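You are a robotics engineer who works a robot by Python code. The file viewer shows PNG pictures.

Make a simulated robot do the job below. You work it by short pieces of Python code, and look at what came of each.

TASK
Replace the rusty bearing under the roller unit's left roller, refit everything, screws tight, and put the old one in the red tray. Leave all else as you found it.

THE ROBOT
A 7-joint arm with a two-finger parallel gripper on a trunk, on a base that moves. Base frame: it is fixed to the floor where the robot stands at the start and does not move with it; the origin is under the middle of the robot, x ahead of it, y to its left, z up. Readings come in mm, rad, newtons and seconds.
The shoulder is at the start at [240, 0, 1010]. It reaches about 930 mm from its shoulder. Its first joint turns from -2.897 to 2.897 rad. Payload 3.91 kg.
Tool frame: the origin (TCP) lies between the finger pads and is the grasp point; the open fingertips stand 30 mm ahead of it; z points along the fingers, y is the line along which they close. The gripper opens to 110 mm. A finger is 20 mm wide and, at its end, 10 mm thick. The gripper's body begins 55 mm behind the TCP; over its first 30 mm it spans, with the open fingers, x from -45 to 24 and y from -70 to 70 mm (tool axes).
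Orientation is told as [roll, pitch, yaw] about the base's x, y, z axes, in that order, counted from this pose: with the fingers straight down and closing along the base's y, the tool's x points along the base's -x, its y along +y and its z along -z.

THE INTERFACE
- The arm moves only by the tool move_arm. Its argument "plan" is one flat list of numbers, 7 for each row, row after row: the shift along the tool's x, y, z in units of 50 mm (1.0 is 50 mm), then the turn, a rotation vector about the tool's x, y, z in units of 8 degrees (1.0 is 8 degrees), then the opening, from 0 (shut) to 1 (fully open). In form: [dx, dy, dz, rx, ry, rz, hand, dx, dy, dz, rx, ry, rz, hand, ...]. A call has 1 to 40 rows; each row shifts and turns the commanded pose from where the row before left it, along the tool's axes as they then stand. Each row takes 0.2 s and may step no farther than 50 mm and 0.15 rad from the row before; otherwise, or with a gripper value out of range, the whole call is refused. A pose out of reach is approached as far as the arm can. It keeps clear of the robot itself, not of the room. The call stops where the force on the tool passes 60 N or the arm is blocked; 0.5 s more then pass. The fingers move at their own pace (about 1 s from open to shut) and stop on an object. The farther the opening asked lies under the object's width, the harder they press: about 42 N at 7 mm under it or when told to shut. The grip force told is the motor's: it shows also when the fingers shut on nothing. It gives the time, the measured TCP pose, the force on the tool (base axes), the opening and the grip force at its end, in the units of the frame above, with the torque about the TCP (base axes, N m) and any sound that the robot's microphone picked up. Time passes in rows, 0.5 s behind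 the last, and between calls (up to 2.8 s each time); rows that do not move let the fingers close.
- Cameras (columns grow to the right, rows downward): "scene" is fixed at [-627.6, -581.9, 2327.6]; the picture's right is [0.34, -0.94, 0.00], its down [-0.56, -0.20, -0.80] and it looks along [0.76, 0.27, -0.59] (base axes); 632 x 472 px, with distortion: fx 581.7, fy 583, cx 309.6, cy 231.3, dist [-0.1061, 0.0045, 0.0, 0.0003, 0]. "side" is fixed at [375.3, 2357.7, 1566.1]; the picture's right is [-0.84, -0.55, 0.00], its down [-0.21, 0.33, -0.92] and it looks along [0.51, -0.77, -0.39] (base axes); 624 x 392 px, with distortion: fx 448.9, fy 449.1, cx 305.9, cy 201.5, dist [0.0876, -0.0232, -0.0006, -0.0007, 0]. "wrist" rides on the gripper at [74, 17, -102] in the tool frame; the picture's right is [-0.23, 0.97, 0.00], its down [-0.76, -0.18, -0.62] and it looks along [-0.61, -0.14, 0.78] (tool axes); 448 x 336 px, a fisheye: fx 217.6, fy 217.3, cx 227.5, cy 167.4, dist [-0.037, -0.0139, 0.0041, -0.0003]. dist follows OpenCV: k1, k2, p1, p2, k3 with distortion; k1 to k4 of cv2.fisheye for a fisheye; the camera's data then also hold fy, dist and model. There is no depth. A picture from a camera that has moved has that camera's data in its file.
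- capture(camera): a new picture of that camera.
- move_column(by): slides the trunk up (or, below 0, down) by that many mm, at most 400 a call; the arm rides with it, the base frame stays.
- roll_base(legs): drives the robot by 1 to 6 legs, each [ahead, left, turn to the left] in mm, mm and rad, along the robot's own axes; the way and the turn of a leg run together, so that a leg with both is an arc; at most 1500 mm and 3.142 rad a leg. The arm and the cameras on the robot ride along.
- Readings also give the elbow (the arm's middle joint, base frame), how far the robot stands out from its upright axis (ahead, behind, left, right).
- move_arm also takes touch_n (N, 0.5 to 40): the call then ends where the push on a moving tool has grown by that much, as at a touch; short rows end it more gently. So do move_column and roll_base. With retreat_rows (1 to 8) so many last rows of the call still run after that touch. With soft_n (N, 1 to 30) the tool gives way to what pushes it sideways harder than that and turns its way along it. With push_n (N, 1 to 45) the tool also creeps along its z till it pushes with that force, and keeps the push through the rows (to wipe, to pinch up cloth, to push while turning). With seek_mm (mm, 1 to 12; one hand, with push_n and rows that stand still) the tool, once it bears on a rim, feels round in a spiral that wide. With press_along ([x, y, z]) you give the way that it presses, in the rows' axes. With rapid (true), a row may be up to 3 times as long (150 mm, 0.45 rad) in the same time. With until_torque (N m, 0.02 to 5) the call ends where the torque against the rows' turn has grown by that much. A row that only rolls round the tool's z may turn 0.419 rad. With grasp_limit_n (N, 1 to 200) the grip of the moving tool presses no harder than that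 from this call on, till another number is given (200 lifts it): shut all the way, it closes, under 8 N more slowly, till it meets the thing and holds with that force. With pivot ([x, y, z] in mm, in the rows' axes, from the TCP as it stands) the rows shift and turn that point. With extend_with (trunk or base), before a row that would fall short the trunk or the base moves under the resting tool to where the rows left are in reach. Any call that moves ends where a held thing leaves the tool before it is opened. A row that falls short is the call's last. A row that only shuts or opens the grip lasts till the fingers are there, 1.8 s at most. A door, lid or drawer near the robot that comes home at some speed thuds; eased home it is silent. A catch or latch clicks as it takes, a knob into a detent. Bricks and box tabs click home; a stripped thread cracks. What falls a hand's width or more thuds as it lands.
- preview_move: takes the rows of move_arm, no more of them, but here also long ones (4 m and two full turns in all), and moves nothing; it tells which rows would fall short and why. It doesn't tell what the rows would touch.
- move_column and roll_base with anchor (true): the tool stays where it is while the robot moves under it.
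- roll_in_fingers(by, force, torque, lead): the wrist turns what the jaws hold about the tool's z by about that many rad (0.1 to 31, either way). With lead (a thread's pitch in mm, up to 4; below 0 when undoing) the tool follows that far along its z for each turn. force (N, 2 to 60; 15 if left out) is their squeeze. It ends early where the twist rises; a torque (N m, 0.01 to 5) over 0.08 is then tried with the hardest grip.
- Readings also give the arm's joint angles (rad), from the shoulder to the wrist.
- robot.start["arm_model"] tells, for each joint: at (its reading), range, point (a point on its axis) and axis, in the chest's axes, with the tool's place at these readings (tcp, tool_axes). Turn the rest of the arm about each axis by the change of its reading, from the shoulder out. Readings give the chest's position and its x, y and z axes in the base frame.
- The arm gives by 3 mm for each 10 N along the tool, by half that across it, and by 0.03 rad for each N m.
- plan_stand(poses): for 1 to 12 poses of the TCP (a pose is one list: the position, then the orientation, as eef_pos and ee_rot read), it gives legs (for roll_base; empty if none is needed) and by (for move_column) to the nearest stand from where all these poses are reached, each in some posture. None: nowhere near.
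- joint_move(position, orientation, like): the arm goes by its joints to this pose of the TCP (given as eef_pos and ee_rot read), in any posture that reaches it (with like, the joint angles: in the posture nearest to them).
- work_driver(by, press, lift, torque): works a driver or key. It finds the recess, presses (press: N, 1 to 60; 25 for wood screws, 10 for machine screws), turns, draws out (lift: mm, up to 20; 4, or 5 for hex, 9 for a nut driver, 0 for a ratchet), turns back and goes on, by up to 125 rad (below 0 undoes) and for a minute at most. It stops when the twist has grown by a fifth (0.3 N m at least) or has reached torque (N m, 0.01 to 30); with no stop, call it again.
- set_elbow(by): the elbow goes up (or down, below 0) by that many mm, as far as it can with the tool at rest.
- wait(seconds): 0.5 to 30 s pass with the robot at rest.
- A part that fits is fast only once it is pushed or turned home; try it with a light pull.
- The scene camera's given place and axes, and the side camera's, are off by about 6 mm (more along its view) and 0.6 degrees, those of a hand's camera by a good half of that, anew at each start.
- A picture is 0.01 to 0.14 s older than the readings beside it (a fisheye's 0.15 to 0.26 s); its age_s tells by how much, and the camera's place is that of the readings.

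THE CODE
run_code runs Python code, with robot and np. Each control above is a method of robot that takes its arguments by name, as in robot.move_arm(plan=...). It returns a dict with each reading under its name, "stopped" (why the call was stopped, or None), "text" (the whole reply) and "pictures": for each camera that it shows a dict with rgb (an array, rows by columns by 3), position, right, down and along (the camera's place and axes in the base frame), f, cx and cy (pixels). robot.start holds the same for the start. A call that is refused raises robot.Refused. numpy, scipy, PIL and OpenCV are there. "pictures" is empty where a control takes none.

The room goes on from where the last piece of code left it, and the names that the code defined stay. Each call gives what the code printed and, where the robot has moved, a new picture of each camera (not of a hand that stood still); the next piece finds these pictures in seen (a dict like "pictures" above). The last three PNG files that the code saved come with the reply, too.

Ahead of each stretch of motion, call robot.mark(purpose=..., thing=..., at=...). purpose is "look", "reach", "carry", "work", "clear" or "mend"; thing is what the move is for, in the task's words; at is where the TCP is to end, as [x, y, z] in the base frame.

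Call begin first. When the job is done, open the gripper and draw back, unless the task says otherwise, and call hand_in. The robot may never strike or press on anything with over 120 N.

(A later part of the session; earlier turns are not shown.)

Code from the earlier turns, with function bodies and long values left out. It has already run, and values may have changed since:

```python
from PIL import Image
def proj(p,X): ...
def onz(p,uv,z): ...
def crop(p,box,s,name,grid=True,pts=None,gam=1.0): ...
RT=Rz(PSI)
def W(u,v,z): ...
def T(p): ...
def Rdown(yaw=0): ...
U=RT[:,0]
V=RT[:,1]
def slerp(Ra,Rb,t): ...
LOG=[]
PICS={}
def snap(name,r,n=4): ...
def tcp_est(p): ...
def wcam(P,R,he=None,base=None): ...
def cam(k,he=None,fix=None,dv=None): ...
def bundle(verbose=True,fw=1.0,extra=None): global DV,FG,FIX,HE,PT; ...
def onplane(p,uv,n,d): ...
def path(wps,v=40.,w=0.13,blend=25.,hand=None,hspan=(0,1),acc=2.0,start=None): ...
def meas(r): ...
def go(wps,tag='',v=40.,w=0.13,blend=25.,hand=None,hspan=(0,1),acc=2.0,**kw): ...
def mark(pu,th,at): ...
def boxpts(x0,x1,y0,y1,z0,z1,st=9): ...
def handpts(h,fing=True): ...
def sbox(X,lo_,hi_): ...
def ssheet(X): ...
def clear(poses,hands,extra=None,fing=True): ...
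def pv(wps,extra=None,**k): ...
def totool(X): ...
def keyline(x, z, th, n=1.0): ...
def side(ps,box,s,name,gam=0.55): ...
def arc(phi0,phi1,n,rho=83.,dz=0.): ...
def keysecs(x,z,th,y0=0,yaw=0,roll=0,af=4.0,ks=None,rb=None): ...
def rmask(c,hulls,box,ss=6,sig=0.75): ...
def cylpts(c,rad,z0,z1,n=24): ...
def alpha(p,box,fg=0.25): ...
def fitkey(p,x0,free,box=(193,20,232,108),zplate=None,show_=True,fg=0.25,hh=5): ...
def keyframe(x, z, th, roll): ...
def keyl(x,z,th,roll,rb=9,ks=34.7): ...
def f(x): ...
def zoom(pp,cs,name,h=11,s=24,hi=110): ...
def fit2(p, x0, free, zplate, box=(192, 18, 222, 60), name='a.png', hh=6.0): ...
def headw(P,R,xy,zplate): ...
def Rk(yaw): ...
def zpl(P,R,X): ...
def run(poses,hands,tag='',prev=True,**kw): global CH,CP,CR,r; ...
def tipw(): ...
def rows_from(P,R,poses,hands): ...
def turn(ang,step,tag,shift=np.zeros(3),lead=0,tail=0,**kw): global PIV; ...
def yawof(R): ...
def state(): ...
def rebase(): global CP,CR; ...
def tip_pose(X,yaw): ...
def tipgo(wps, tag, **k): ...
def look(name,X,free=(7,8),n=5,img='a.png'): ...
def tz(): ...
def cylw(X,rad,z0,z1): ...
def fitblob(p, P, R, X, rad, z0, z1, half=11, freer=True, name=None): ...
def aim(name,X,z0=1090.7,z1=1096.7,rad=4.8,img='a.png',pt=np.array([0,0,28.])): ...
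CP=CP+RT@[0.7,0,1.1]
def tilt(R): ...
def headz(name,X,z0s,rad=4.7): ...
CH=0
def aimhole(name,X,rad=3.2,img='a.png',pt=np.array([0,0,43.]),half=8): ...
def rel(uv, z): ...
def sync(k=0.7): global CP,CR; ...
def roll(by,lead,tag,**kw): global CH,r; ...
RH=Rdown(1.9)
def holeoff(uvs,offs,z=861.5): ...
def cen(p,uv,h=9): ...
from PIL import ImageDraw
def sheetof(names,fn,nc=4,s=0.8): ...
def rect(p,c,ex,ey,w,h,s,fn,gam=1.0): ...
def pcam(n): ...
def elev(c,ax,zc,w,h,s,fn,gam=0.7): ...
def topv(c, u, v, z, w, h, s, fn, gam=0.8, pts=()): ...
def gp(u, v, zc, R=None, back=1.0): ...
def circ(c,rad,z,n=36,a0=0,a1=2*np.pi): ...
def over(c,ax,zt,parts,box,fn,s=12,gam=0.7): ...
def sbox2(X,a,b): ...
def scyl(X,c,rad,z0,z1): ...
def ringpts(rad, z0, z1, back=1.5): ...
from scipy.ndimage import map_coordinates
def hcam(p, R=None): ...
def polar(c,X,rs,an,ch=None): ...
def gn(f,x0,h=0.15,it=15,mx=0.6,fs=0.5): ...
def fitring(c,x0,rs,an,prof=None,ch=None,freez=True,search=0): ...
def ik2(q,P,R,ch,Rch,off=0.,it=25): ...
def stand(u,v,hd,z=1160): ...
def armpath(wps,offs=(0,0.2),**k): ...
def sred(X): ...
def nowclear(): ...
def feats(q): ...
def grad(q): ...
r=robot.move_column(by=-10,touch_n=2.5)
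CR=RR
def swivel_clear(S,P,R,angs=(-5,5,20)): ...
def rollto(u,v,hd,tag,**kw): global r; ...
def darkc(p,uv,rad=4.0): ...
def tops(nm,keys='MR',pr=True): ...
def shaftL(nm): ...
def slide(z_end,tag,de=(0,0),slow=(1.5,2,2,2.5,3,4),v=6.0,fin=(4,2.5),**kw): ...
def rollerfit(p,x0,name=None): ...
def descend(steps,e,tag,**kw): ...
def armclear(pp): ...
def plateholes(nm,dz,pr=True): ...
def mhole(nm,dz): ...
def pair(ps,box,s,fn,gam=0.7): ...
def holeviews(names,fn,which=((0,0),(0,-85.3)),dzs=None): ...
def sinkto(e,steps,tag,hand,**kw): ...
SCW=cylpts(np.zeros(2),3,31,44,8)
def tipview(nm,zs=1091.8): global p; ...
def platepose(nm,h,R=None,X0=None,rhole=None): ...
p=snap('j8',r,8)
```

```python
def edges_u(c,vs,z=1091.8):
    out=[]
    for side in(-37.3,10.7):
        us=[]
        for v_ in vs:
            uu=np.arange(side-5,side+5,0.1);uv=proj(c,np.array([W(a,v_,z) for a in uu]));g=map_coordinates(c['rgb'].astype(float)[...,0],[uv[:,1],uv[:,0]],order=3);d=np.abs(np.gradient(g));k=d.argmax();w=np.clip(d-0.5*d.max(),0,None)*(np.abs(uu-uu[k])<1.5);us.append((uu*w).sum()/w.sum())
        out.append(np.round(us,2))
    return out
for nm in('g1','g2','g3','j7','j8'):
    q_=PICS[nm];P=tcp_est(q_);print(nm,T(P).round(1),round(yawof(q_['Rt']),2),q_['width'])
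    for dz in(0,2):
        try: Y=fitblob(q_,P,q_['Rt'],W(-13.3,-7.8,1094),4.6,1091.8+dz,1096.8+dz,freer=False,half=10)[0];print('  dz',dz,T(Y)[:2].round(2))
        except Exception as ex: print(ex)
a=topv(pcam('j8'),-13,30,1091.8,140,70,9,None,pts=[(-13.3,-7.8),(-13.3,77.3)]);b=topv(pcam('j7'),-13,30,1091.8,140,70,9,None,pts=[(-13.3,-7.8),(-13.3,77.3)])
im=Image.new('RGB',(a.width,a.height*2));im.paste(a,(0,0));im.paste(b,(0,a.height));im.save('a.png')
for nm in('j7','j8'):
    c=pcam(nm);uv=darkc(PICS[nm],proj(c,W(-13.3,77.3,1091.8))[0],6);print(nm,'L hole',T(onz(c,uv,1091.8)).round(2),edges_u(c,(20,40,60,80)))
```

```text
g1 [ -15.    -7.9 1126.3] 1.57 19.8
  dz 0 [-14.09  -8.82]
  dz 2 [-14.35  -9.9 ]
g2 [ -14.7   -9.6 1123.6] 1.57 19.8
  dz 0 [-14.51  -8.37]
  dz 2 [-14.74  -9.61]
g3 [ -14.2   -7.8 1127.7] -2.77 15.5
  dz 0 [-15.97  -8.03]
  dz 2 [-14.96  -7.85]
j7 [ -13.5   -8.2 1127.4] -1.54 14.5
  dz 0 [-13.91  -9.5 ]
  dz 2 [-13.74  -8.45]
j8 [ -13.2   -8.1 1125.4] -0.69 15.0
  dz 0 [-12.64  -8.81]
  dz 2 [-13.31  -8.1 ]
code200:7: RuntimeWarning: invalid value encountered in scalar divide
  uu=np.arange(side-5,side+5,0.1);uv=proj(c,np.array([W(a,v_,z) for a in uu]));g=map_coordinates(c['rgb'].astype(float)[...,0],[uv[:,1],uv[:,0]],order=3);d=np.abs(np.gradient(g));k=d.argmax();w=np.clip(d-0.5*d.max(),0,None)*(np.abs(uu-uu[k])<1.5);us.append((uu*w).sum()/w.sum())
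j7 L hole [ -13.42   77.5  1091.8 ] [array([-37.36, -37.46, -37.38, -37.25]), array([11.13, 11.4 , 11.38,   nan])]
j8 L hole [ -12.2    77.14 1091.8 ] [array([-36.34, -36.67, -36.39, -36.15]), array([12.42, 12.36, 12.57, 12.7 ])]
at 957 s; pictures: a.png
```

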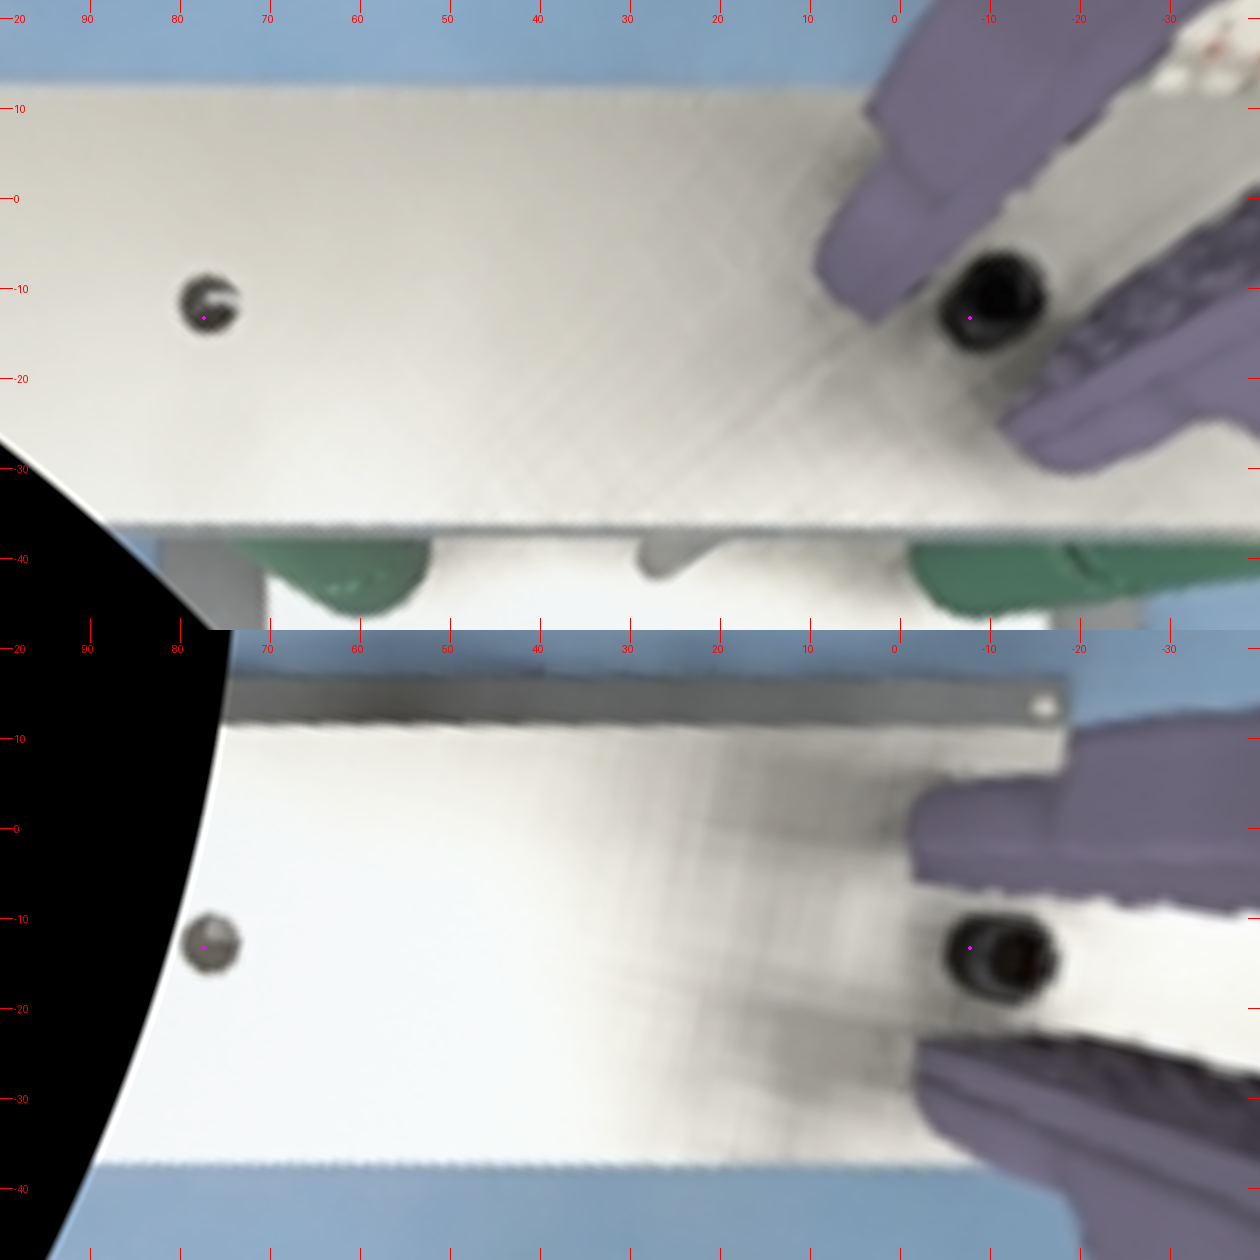

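```python
CR=Rdown(yawof(CR));Pm=(2*tcp_est(p)+meas(r)[2])/3;CP[2]=Pm[2];print(T(CP))
P1=CP+[0,0,-0.8]
run([(P1,CR)]*2,[12,0],'j9',grasp_limit_n=200)
if r['finger_force']<30: run([(CP,CR)],[0],'j9b')
y0=yawof(CR)
run([(CP,Rdown(y0-0.06*k)) for k in range(1,7)]+[(CP,Rdown(y0-0.36))]*2,[0]*8,'j10',until_torque=0.3)
```

```text
[ -13.37   -8.6  1125.37]
j9 t 958.0 stop None | T [ -13.6   -8.  1124.9] F [1.4 1.  2.9] tq [-0.01 -0.04  0.05] w 7.6 ff 41.9
   q [0.321, 1.583, -1.162, 1.508, 1.56, -1.988, 1.585] elbow [-248. -245. 1186.] chest z 1169.2 {}
   >> ["joints allow a turn about the tool's z of: [1.396, -4.538]"]
   meas-cmd [-0.3  0.6  0.3] [-0.1  0.8  0.6] [-4.9  6.6  2. ]
j10 t 960.5 stop None | T [ -13.7   -7.7 1125.1] F [ 1.   0.4 -2.4] tq [0.01 0.01 0.22] w 8.4 ff 41.8
   q [0.37, 1.733, -1.321, 1.504, 1.728, -1.836, 1.925] elbow [-259. -254. 1232.] chest z 1166.9 {}
   meanF [-0.58  0.14 -2.25]
   >> ["joints allow a turn about the tool's z of: [1.222, -4.887]"]
   meas-cmd [-0.4  0.9  0.5] [0.7 0.2 0.5] [ 0.2 11.7  8. ]
at 961 s; pictures: scene, wrist, side
```

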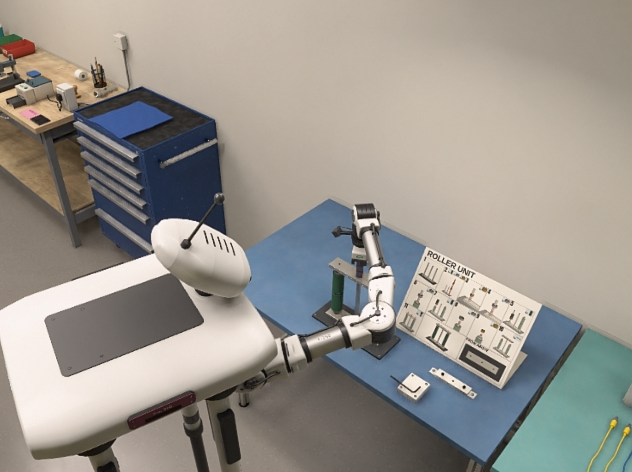

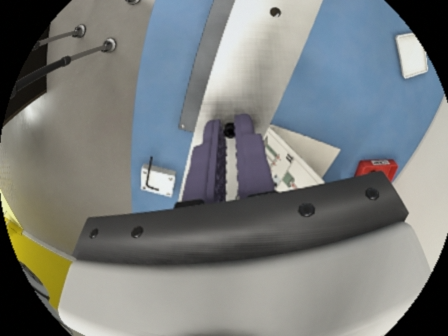

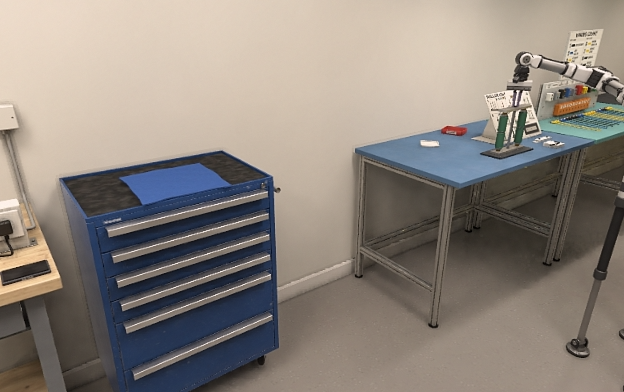

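```python
mark('clear','middle screw',CP+[0,0,40])
run([(CP,CR)],[21],'j11')
y0=yawof(CR);tg=W(4.6,-348.2,904)
wps=[(CP+[0,0,45],Rdown(y0+0.2)),(W(-13,-140,1180),Rdown(y0+1.05)),(W(-22,-290,1100),Rdown(y0+2.1)),(tg+[0,0,60],RH),(tg,RH)]
KR=dict(v=32,w=0.135,blend=42,acc=5)
print(pv(wps,**KR))
mark('reach','right screw',W(5.6,-349,893))
go(wps,'k10',**KR);nowclear()
sync(0.7);e=aim('k10',W(5.4,-349,864),860.8,866.3,rad=4.55)
```

```text
j11 t 961.9 stop None | T [ -13.7   -7.7 1124.8] F [-0.5  0.7 -0.2] tq [-0.01 -0.02 -0.02] w 21.7 ff 0.0
   q [0.37, 1.733, -1.321, 1.504, 1.724, -1.834, 1.932] elbow [-256. -254. 1234.] chest z 1167.0 {}
   meanF [-0.34  0.11 -0.59]
   >> ["joints allow a turn about the tool's z of: [1.222, -4.887]"]
   meas-cmd [-0.4  0.9  0.2] [ 1.3 -0.   0.7] [-3.1  7.4  1. ]
('every row is in reach', 29, {'table': (24.0, 28), 'block': (42.5, 28), 'holder': (12.0, 28), 'sheet': (72.4, 28), 'M': (10.9, 0), 'R': (54.1, 0), 'L': (58.7, 0), 'top': (5.5, 0)})
k10 t 968.2 stop None | T [   5.4 -349.2  905. ] F [ 0.2 -0.6 -0.1] tq [ 0.05 -0.01 -0.01] w 21.7 ff 0.0
   q [0.763, 1.445, -1.548, 1.173, 1.44, -1.553, -1.789] elbow [-353. -356. 1125.] chest z 1168.2 {}
   >> ["joints allow a turn about the tool's z of: [4.887, -1.222]"]
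   meas-cmd [ 0.8 -1.   1. ] [ 2.1 -1.5  0.4] [-7.1 11.3  4. ]
arm clear ('sheet', 143) off 0.09
k10 offset (table) [0.89 0.16] r 4.6 seen at [   6.4 -349.2]
at 968 s; pictures: scene, wrist, side, a.png
```

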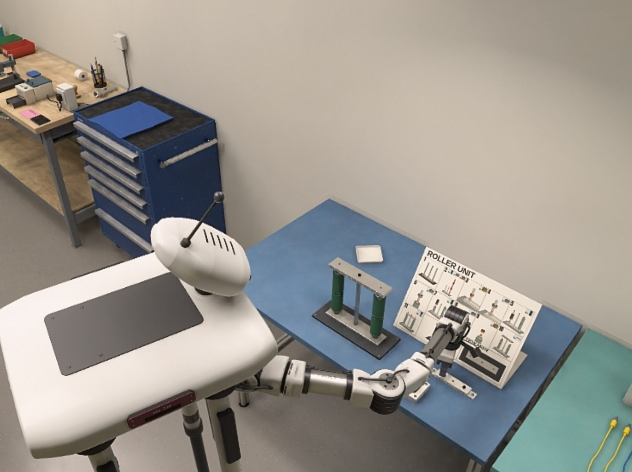

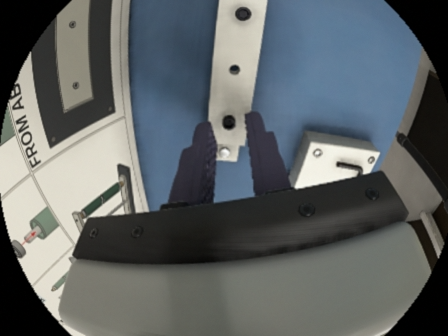

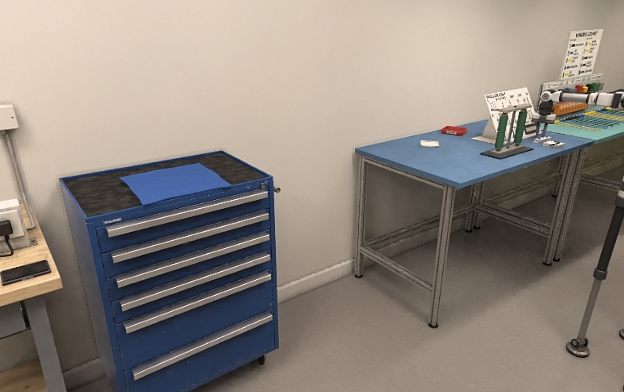

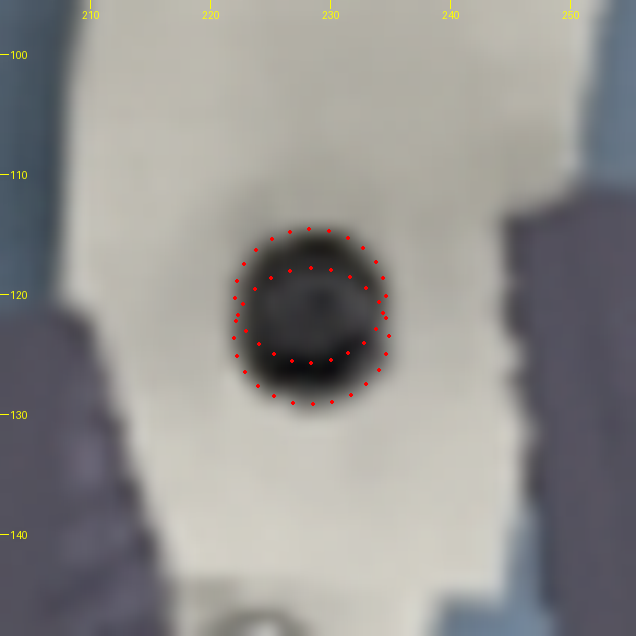

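```python
def sinkto(e,steps,tag,hand,R=None,**kw):
    s=np.cumsum(steps);P0=CP.copy();h0=CH;R0_=CR.copy();R=CR if R is None else R
    return run([(P0+e*min(1,x/5)+[0,0,-x],slerp(R0_,R,min(1,x/5))) for x in s],[hand]*len(s),tag,**kw)
sinkto(e*0.6,[1.5,2.5,2.5,2]+[1.0]*6,'k11',17,R=RH,touch_n=2.5)
e=aim('k11',W(5.6,-349,864),860.8,866.3,rad=4.55);print(T(CP))
```

```text
k11 t 970.5 stop None | T [   3.9 -348.5  891.9] F [-1.4  0.6  0.7] tq [-0.   -0.02  0.  ] w 17.5 ff 0.1
   q [0.77, 1.421, -1.553, 1.176, 1.426, -1.534, -1.782] elbow [-355. -353. 1118.] chest z 1168.2 {}
   >> ["joints allow a turn about the tool's z of: [4.887, -1.222]"]
   meas-cmd [-2.3  0.4  1.9] [-1.4 -0.5  0.2] [-2.9  5.4 -6. ]
k11 offset (table) [ 1.6 -1.1] r 4.4 seen at [   5.4 -350.1]
[   6.15 -348.98  889.97]
at 970 s; pictures: scene, wrist, side, a.png
```

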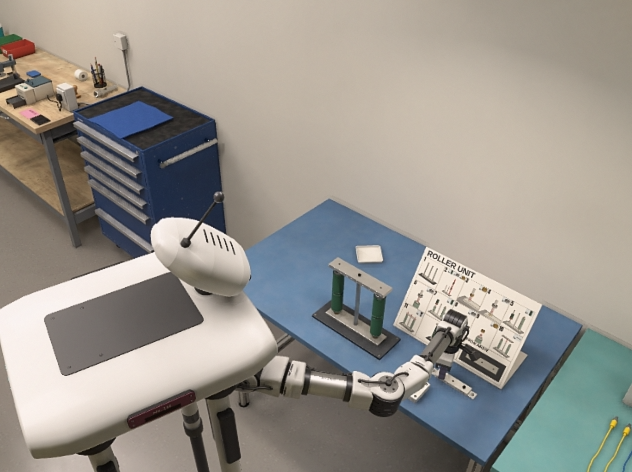

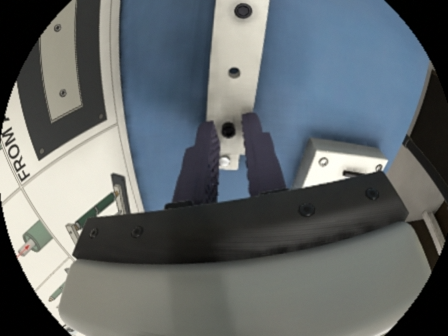

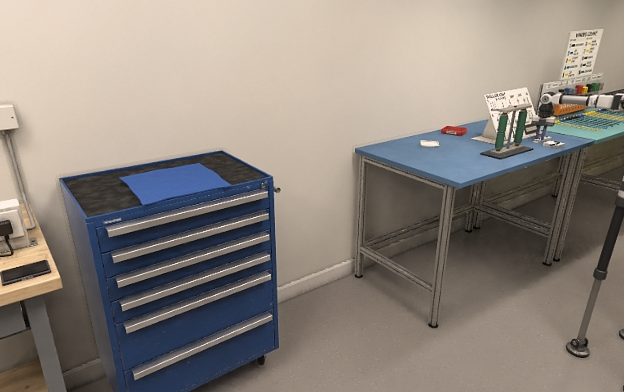

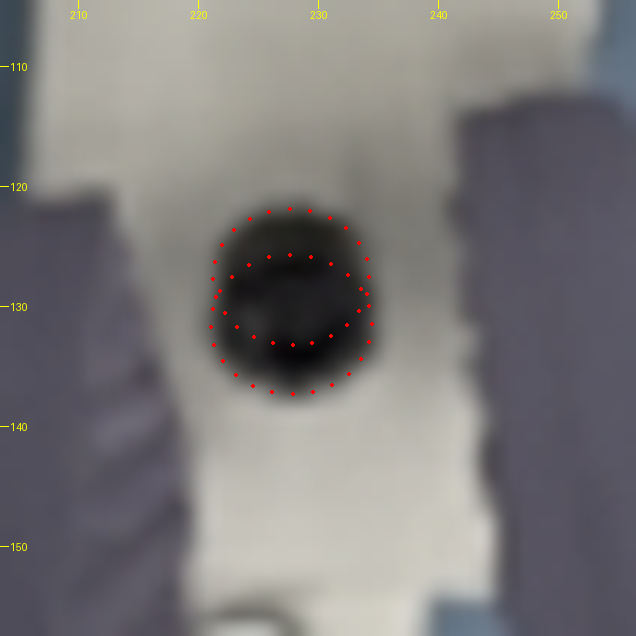

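```python
P1=CP+RT@np.array([0.7,0,0.7])
run([(P1,CR)]*3,[13,9,0],'k12')
if r['finger_force']<30: run([(CP,CR)],[0],'k12b')
p=snap('k12',r,5);crop(p,(205,105,255,150),10,'b.png',gam=0.55)
assert 7<r['width']<9.5
tg=W(-12.3,-93.3,1145)
wps=[(CP+[0,0,70],RH),(W(-8,-300,1100),None),(W(-12,-190,1185),None),(tg+[0,0,22],RH),(tg,RH)]
KC=dict(v=24,w=0.09,blend=42,acc=6)
print(pv(wps,SCW,**KC))
mark('carry','right screw',W(-13.6,-93,1129))
go(wps,'k13',**KC);nowclear();sync(0.7);CR=RH
p=snap('k13',r,8);crop(p,(205,90,255,150),14,'a.png',gam=0.55)
```

```text
k12 t 971.3 stop None | T [   5.3 -349.3  892.5] F [0.2 0.2 0.3] tq [ 0.   -0.01 -0.02] w 8.2 ff 39.7
   q [0.768, 1.421, -1.552, 1.171, 1.426, -1.534, -1.785] elbow [-355. -353. 1118.] chest z 1168.2 {}
   meanF [ 1.    0.01 -0.21]
   >> ["joints allow a turn about the tool's z of: [4.887, -1.222]"]
   meas-cmd [-1.5 -0.3  1.8] [-1.4 -1.2 -0.5] [-2.2  3.5 -6. ]
('every row is in reach', 26, {'table': (-1.4, 0), 'block': (54.2, 1), 'holder': (-4.4, 1), 'sheet': (65.3, 0), 'M': (71.4, 25), 'R': (14.0, 25), 'top': (9.0, 25)})
k13 t 976.8 stop None | T [ -12.3  -92.7 1146.7] F [-0.1  0.2 -0.1] tq [-0.02 -0.07 -0.02] w 8.2 ff 39.3
   q [0.538, 1.829, -1.374, 1.487, 1.819, -1.785, -1.189] elbow [-300. -290. 1271.] chest z 1168.0 {}
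   >> ["joints allow a turn about the tool's z of: [4.189, -1.745]"]
   meas-cmd [-0.   0.6  1.7] [-1.   0.6  0.5] [-2.2  3.5 -6. ]
arm clear ('top', 200) off -0.04
at 977 s; pictures: scene, wrist, side, b.png, a.png
```

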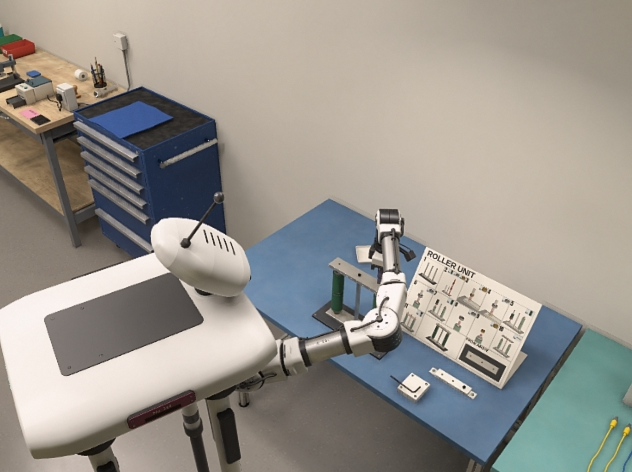

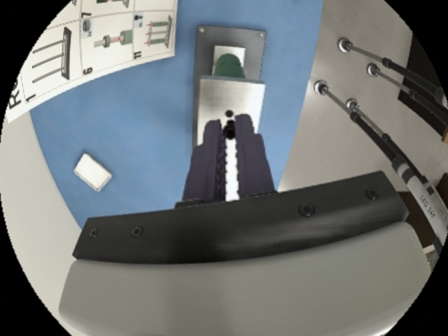

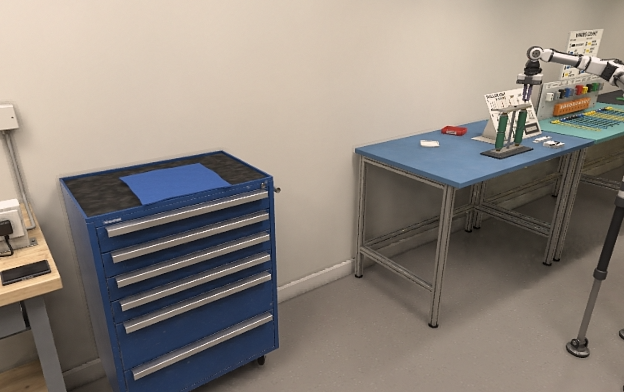

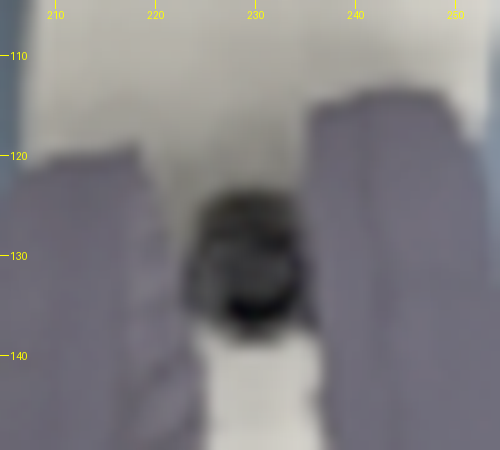

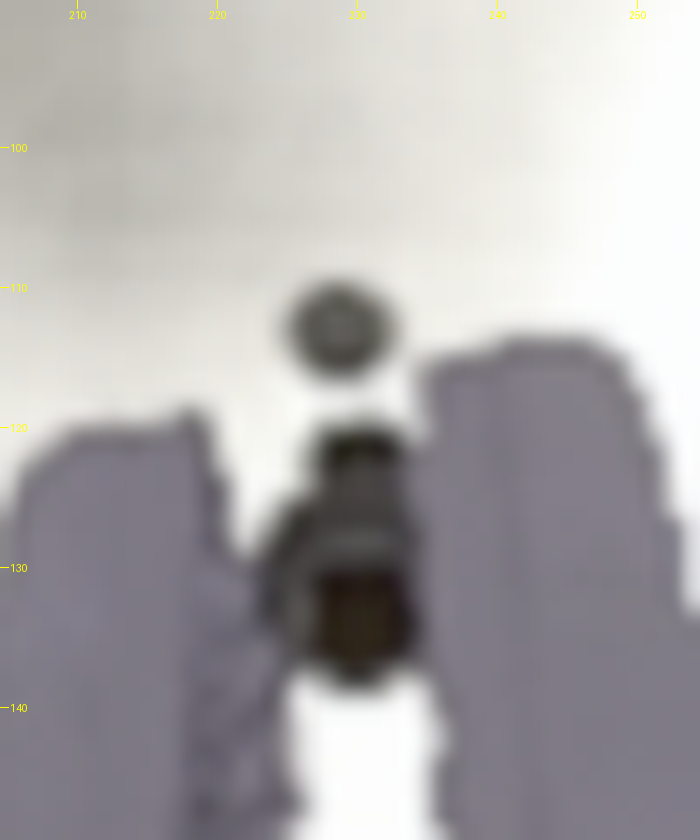

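```python
tip=np.array([0.8,0.25,41.3]);uvh=darkc(p,(228.7,113.1),5.5);print(uvh);e=holeoff([uvh],[0],1091.8);print((e@RT).round(2),T(CP))
P0=CP.copy();D=CP[2]-(1091.8+41.3+4.5)
run([(P0+e*0.9*a+[0,0,-z*D],CR) for a,z in((0.3,0.15),(0.7,0.4),(1,0.65),(1,0.88),(1,1))],[0]*5,'k14',touch_n=3)
tipview('k14')
def plateview(nm,h,fn,v0=0):
    im=Image.fromarray(rect(hcam(PICS[nm],CR),RT@np.array([0,v0,-h]),-V,-U,80,70,12,None,0.7));dr=ImageDraw.Draw(im);t=(CR@tip)@RT
    x=(v0+40-t[1])*12;y=(35-t[0])*12;dr.ellipse([x-38,y-38,x+38,y+38],outline=(255,0,0))
    for u_ in(-24,24): dr.line([0,y+u_*12,960,y+u_*12],fill=(255,0,0))
    for v_ in(-28,28): dr.line([x+v_*12,0,x+v_*12,840],fill=(255,0,0))
    return im
a=plateview('k13',tcp_est(PICS['k13'])[2]-1091.8,None);b=plateview('k14',tcp_est(p)[2]-1091.8,None)
im=Image.new('RGB',(a.width*2,a.height));im.paste(a,(0,0));im.paste(b,(a.width,0));im.resize((1440,630)).save('b.png')
```

```text
[228.82 113.29]
hole in tool [[ 0.96 -0.46 54.2 ]]
[0.72 0.08 0.  ] [ -12.66  -92.89 1145.76]
k14 t 978.2 stop None | T [ -12.6  -94.4 1137.7] F [-0.2 -1.3 -0.4] tq [-0.01  0.04  0.02] w 8.2 ff 40.2
   q [0.543, 1.815, -1.379, 1.499, 1.808, -1.777, -1.185] elbow [-301. -296. 1263.] chest z 1168.0 {}
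   >> ["joints allow a turn about the tool's z of: [4.189, -1.745]"]
   meas-cmd [-0.6 -1.6  0.1] [-1.5 -1.  -0.4] [-0.3  4.1 -6. ]
plate at tool z 45.9 gap 4.6
[[229.85 117.87]]
at 978 s; pictures: scene, wrist, side, a.png, b.png
```

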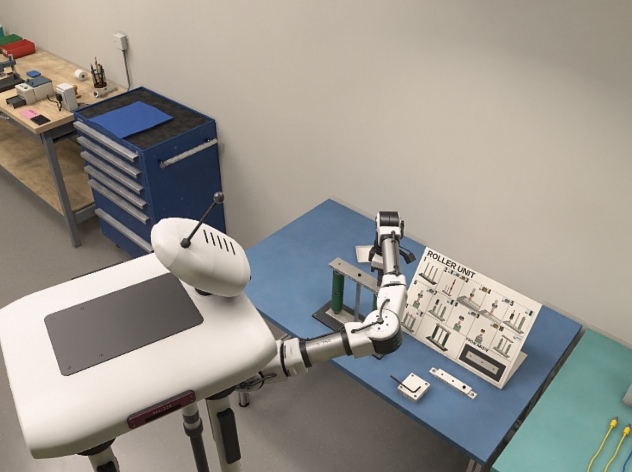

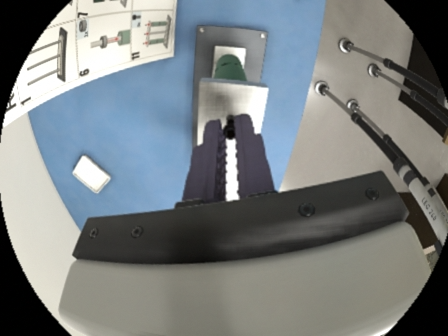

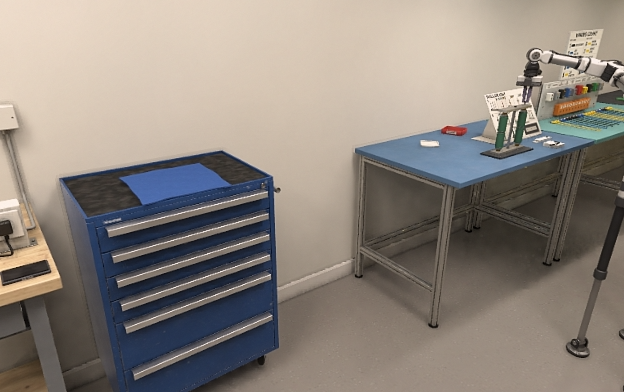

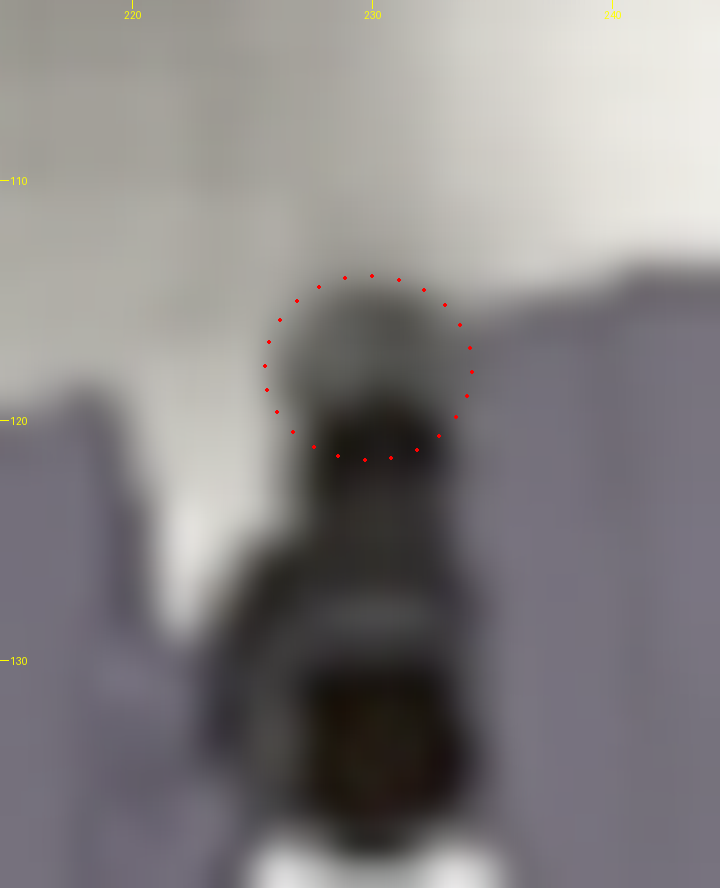

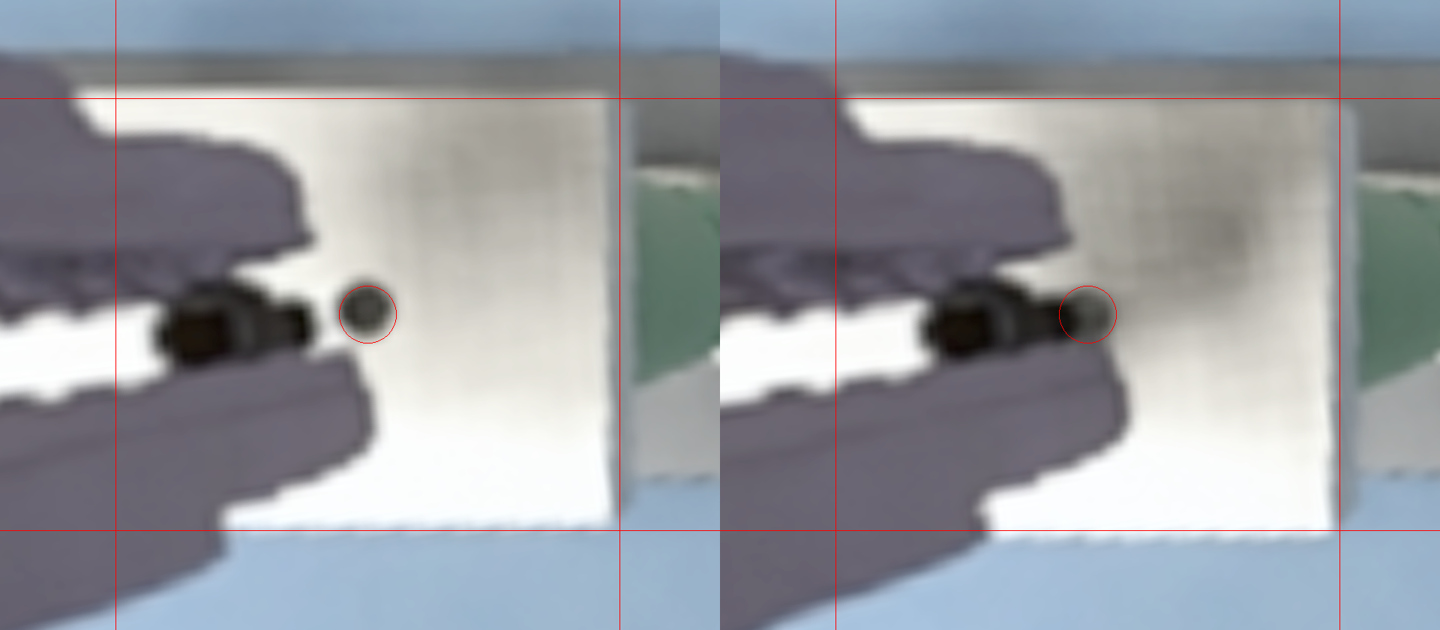

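```python
def holev(nm,v_):
    c=pcam(nm);d=T(c['position'])-np.array([-13,v_,1091.8]);print(nm,'view slope',(d[:2]/d[2]).round(2))
    return rect(c,W(-13,v_,1091.8),-V,-U,14,14,20,None,0.6)
a=np.hstack([holev(n,-93) for n in('t0','t1','e10b','j5','j6')]);b=np.hstack([holev(n,77) for n in('j7','j8')]+[holev(n,-93) for n in('g0','g1','e11')])
Image.fromarray(np.vstack([a,b])).save('a.png')
```

```text
t0 view slope [-0.1   0.13]
t1 view slope [-0.14  0.13]
e10b view slope [-0.12  0.11]
j5 view slope [0.06 0.1 ]
j6 view slope [0.06 0.1 ]
j7 view slope [ 0.1  -0.11]
j8 view slope [-0.32 -0.21]
g0 view slope [-0.11  0.1 ]
g1 view slope [-0.13  0.11]
e11 view slope [-0.14  0.12]
at 978 s; pictures: a.png
```

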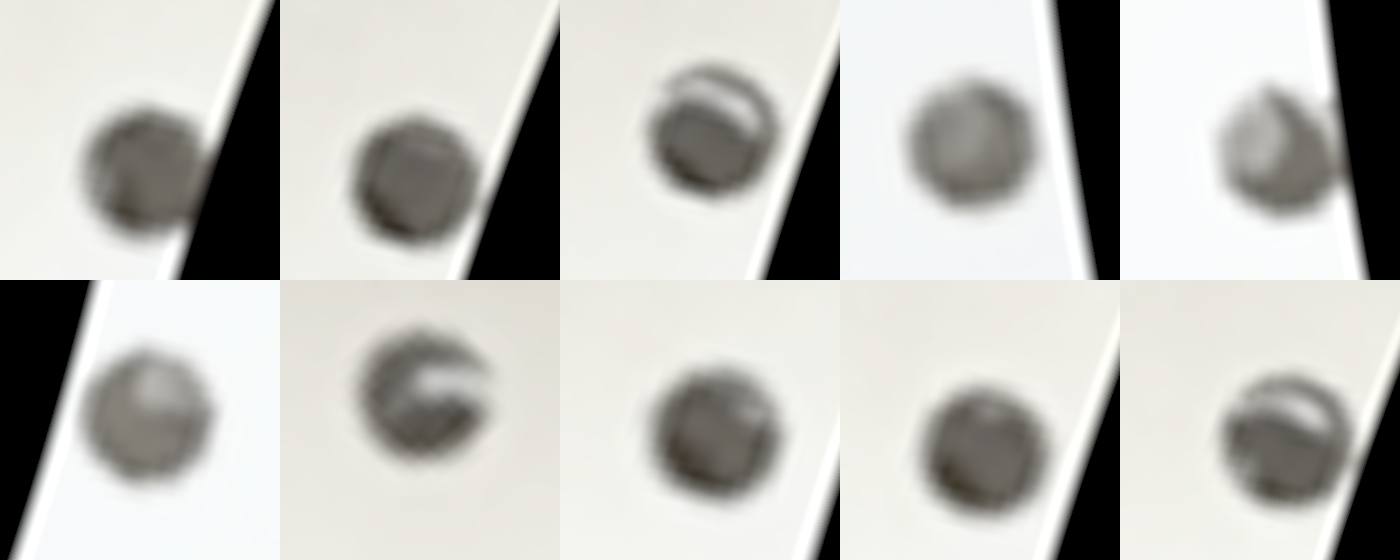

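```python
tip=np.array([-0.3,0.25,40.5])
mark('work','right screw',W(-13.6,-93,1125))
steps=[0.8,1.2]+[1.3]*9;s=np.cumsum(steps);P0=CP.copy()
run([(P0+RT@np.array([-0.2*min(1,x/2),-0.7*min(1,x/2),-x]),CR) for x in s],[0]*len(s),'k15',touch_n=3)
tipview('k15');pair([PICS['k13'],PICS['k14'],p],(215,105,245,145),14,'b.png',0.5)
```

```text
k15 t 980.9 stop stopped in row 11: the force on the tool changed by as much as was asked; the commanded pose now lies on the row's line, as far along as the tool got | T [ -13.5  -93.3 1127. ] F [-0.2 -0.7 -2.1] tq [-0.01 -0.08  0.04] w 8.2 ff 39.9
   q [0.548, 1.796, -1.386, 1.517, 1.792, -1.766, -1.178] elbow [-299. -298. 1256.] chest z 1167.9 {}
   >> ["joints allow a turn about the tool's z of: [4.189, -1.745]", "stopped in row 11: the force on the tool changed by as much as was asked; the commanded pose now lies on the row's line, as far along as the tool got"]
   meas-cmd [-1.3  0.2  0.6] [-1.9 -0.2 -0.7] [-2.2  3.5 -6. ]
plate at tool z 34.6 gap -5.9
[[230.34 126.16]]
at 981 s; pictures: scene, wrist, side, a.png, b.png
```

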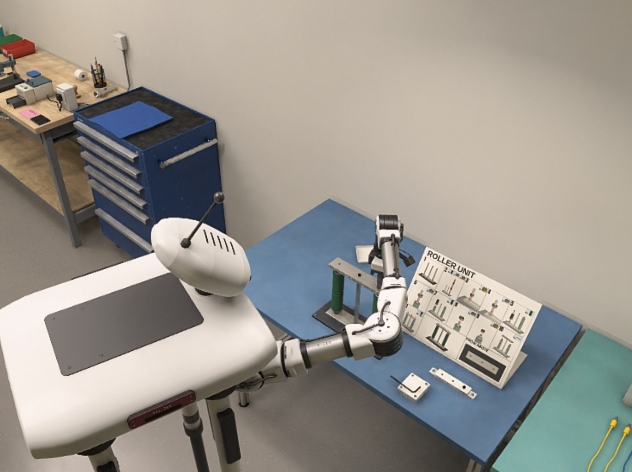

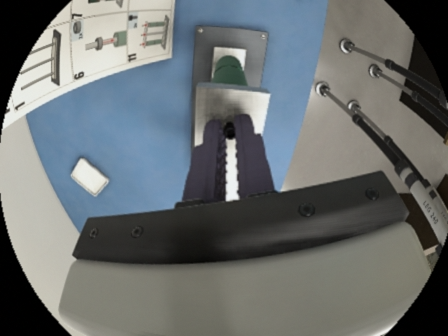

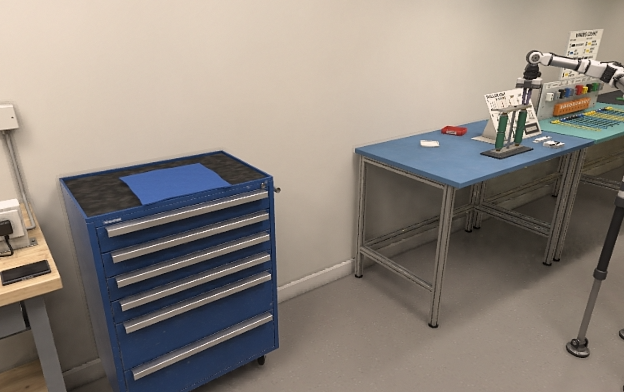

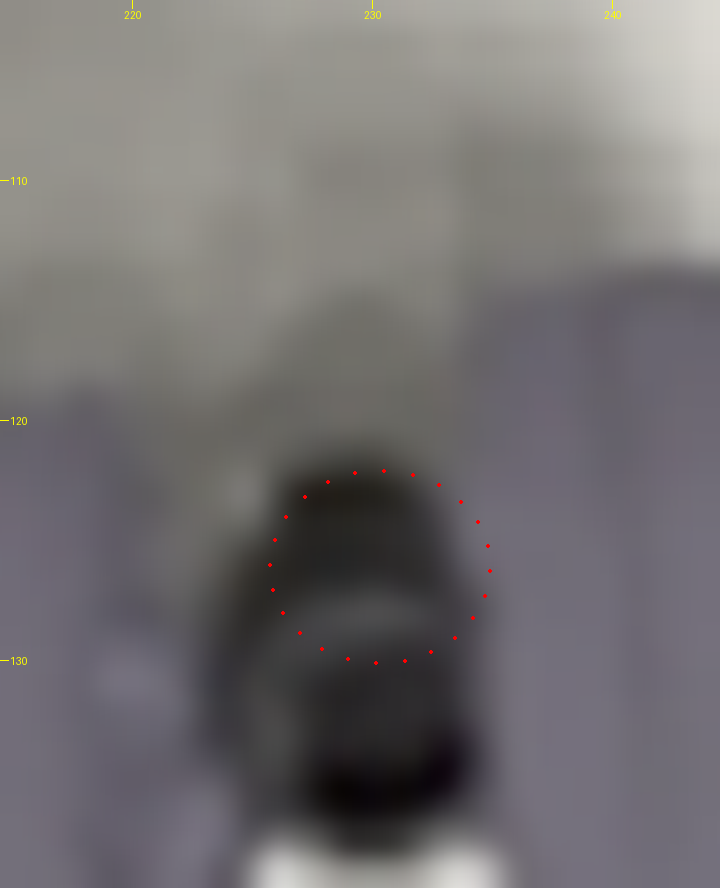

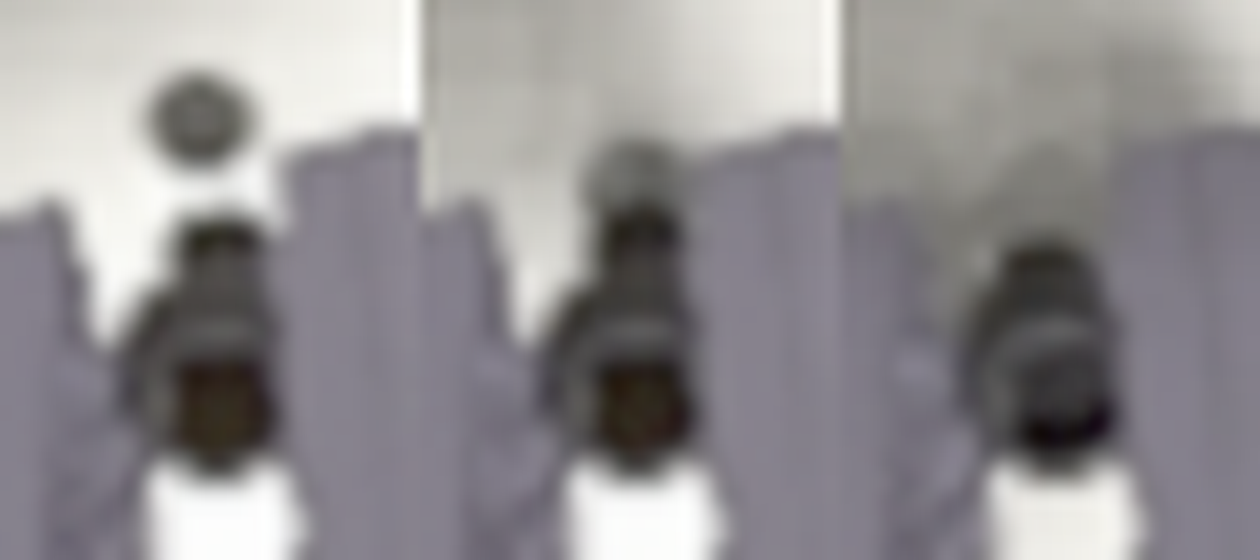

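```python
print([(t,round(d['t']),[v for k,v in d.items() if 'rolled' in k]) for t,d in LOG if any('rolled' in k for k in d)])
roll(27,0.55,'k16',force=30);print(r['text'][-200:])
p=snap('k16',r,8);crop(p,(205,105,255,150),14,'a.png',gam=0.55)
```

```text
[('roll', 288, [-17.453]), ('roll', 328, [-9.425]), ('roll', 418, [-17.628]), ('roll', 460, [-9.425]), ('roll', 548, [-17.802]), ('roll', 588, [-9.25]), ('j7', 893, [16.005]), ('j8', 957, [17.994])]
k16 t 1032.0 stop the grip shut on nothing | T [ -13.1  -92.1 1133. ] F [ 0.5 -0.  -0.4] tq [-0.05 -0.04  0.  ] w 0.1 ff 23.7
   q [0.48, 1.607, -1.162, 1.508, 1.583, -1.984, -0.445] elbow [-280. -288. 1196.] chest z 1167.6 {}
    ['fingers rolled: 10.123', 'strokes: 4', 'stopped: the grip shut on nothing']
   yaw 1.19 tilt [-0. -0.]
0, 340.0, 340.0]
chest position: [159.1, -36.0, 1167.6]
chest axes: [[0.7821, -0.6231, 0.0], [0.6231, 0.7821, 0.0], [0.0, 0.0, 1.0]]
fingers rolled: 10.123
strokes: 4
stopped: the grip shut on nothing
at 1032 s; pictures: scene, wrist, side, a.png
```

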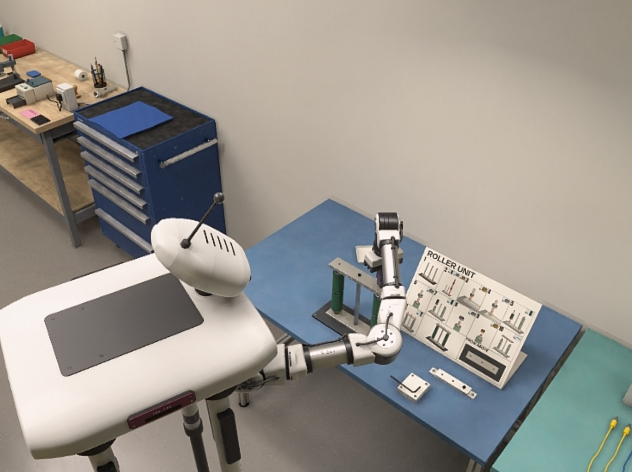

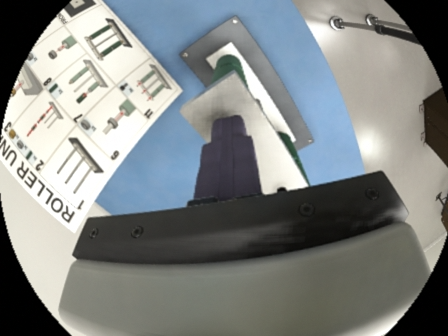

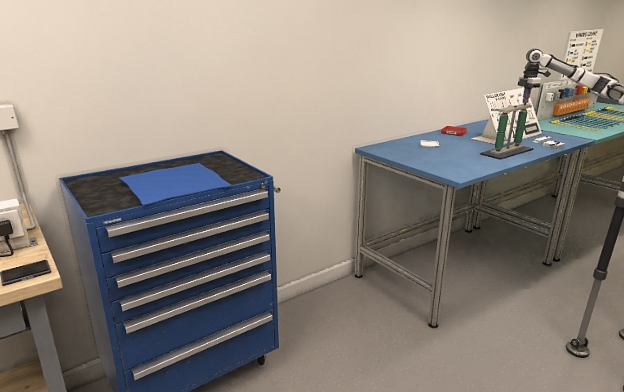

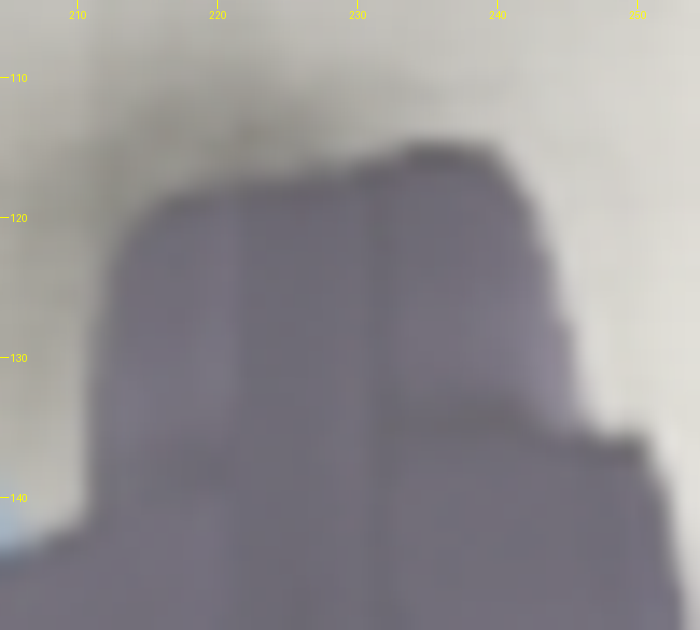

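```python
mark('mend','right screw',CP)
run([(CP,CR)],[18],'k17')
e=aim('k17',W(-13.8,-93,1097),1094,1099.5,rad=4.55);p=PICS['k17']
topv(pcam('k17'),-13,-93,1091.8,70,70,12,'b.png',pts=[(-13.6,-93)])
```

```text
k17 t 1032.8 stop None | T [ -13.1  -92.1 1133. ] F [-0.1  0.4  0.4] tq [0.02 0.01 0.02] w 18.2 ff 0.0
   q [0.48, 1.607, -1.162, 1.508, 1.583, -1.984, -0.445] elbow [-280. -288. 1196.] chest z 1167.6 {}
   meanF [-0.02  0.02  0.1 ]
   >> ["joints allow a turn about the tool's z of: [3.491, -2.443]"]
   meas-cmd [ 0.3  0.6 -0.2] [-0.3 -0.6  0.2] [0. 0. 0.]
k17 offset (table) [ 0.53 -0.73] r 4.6 seen at [-13.4 -92.7]
at 1033 s; pictures: scene, wrist, side, a.png, b.png
```

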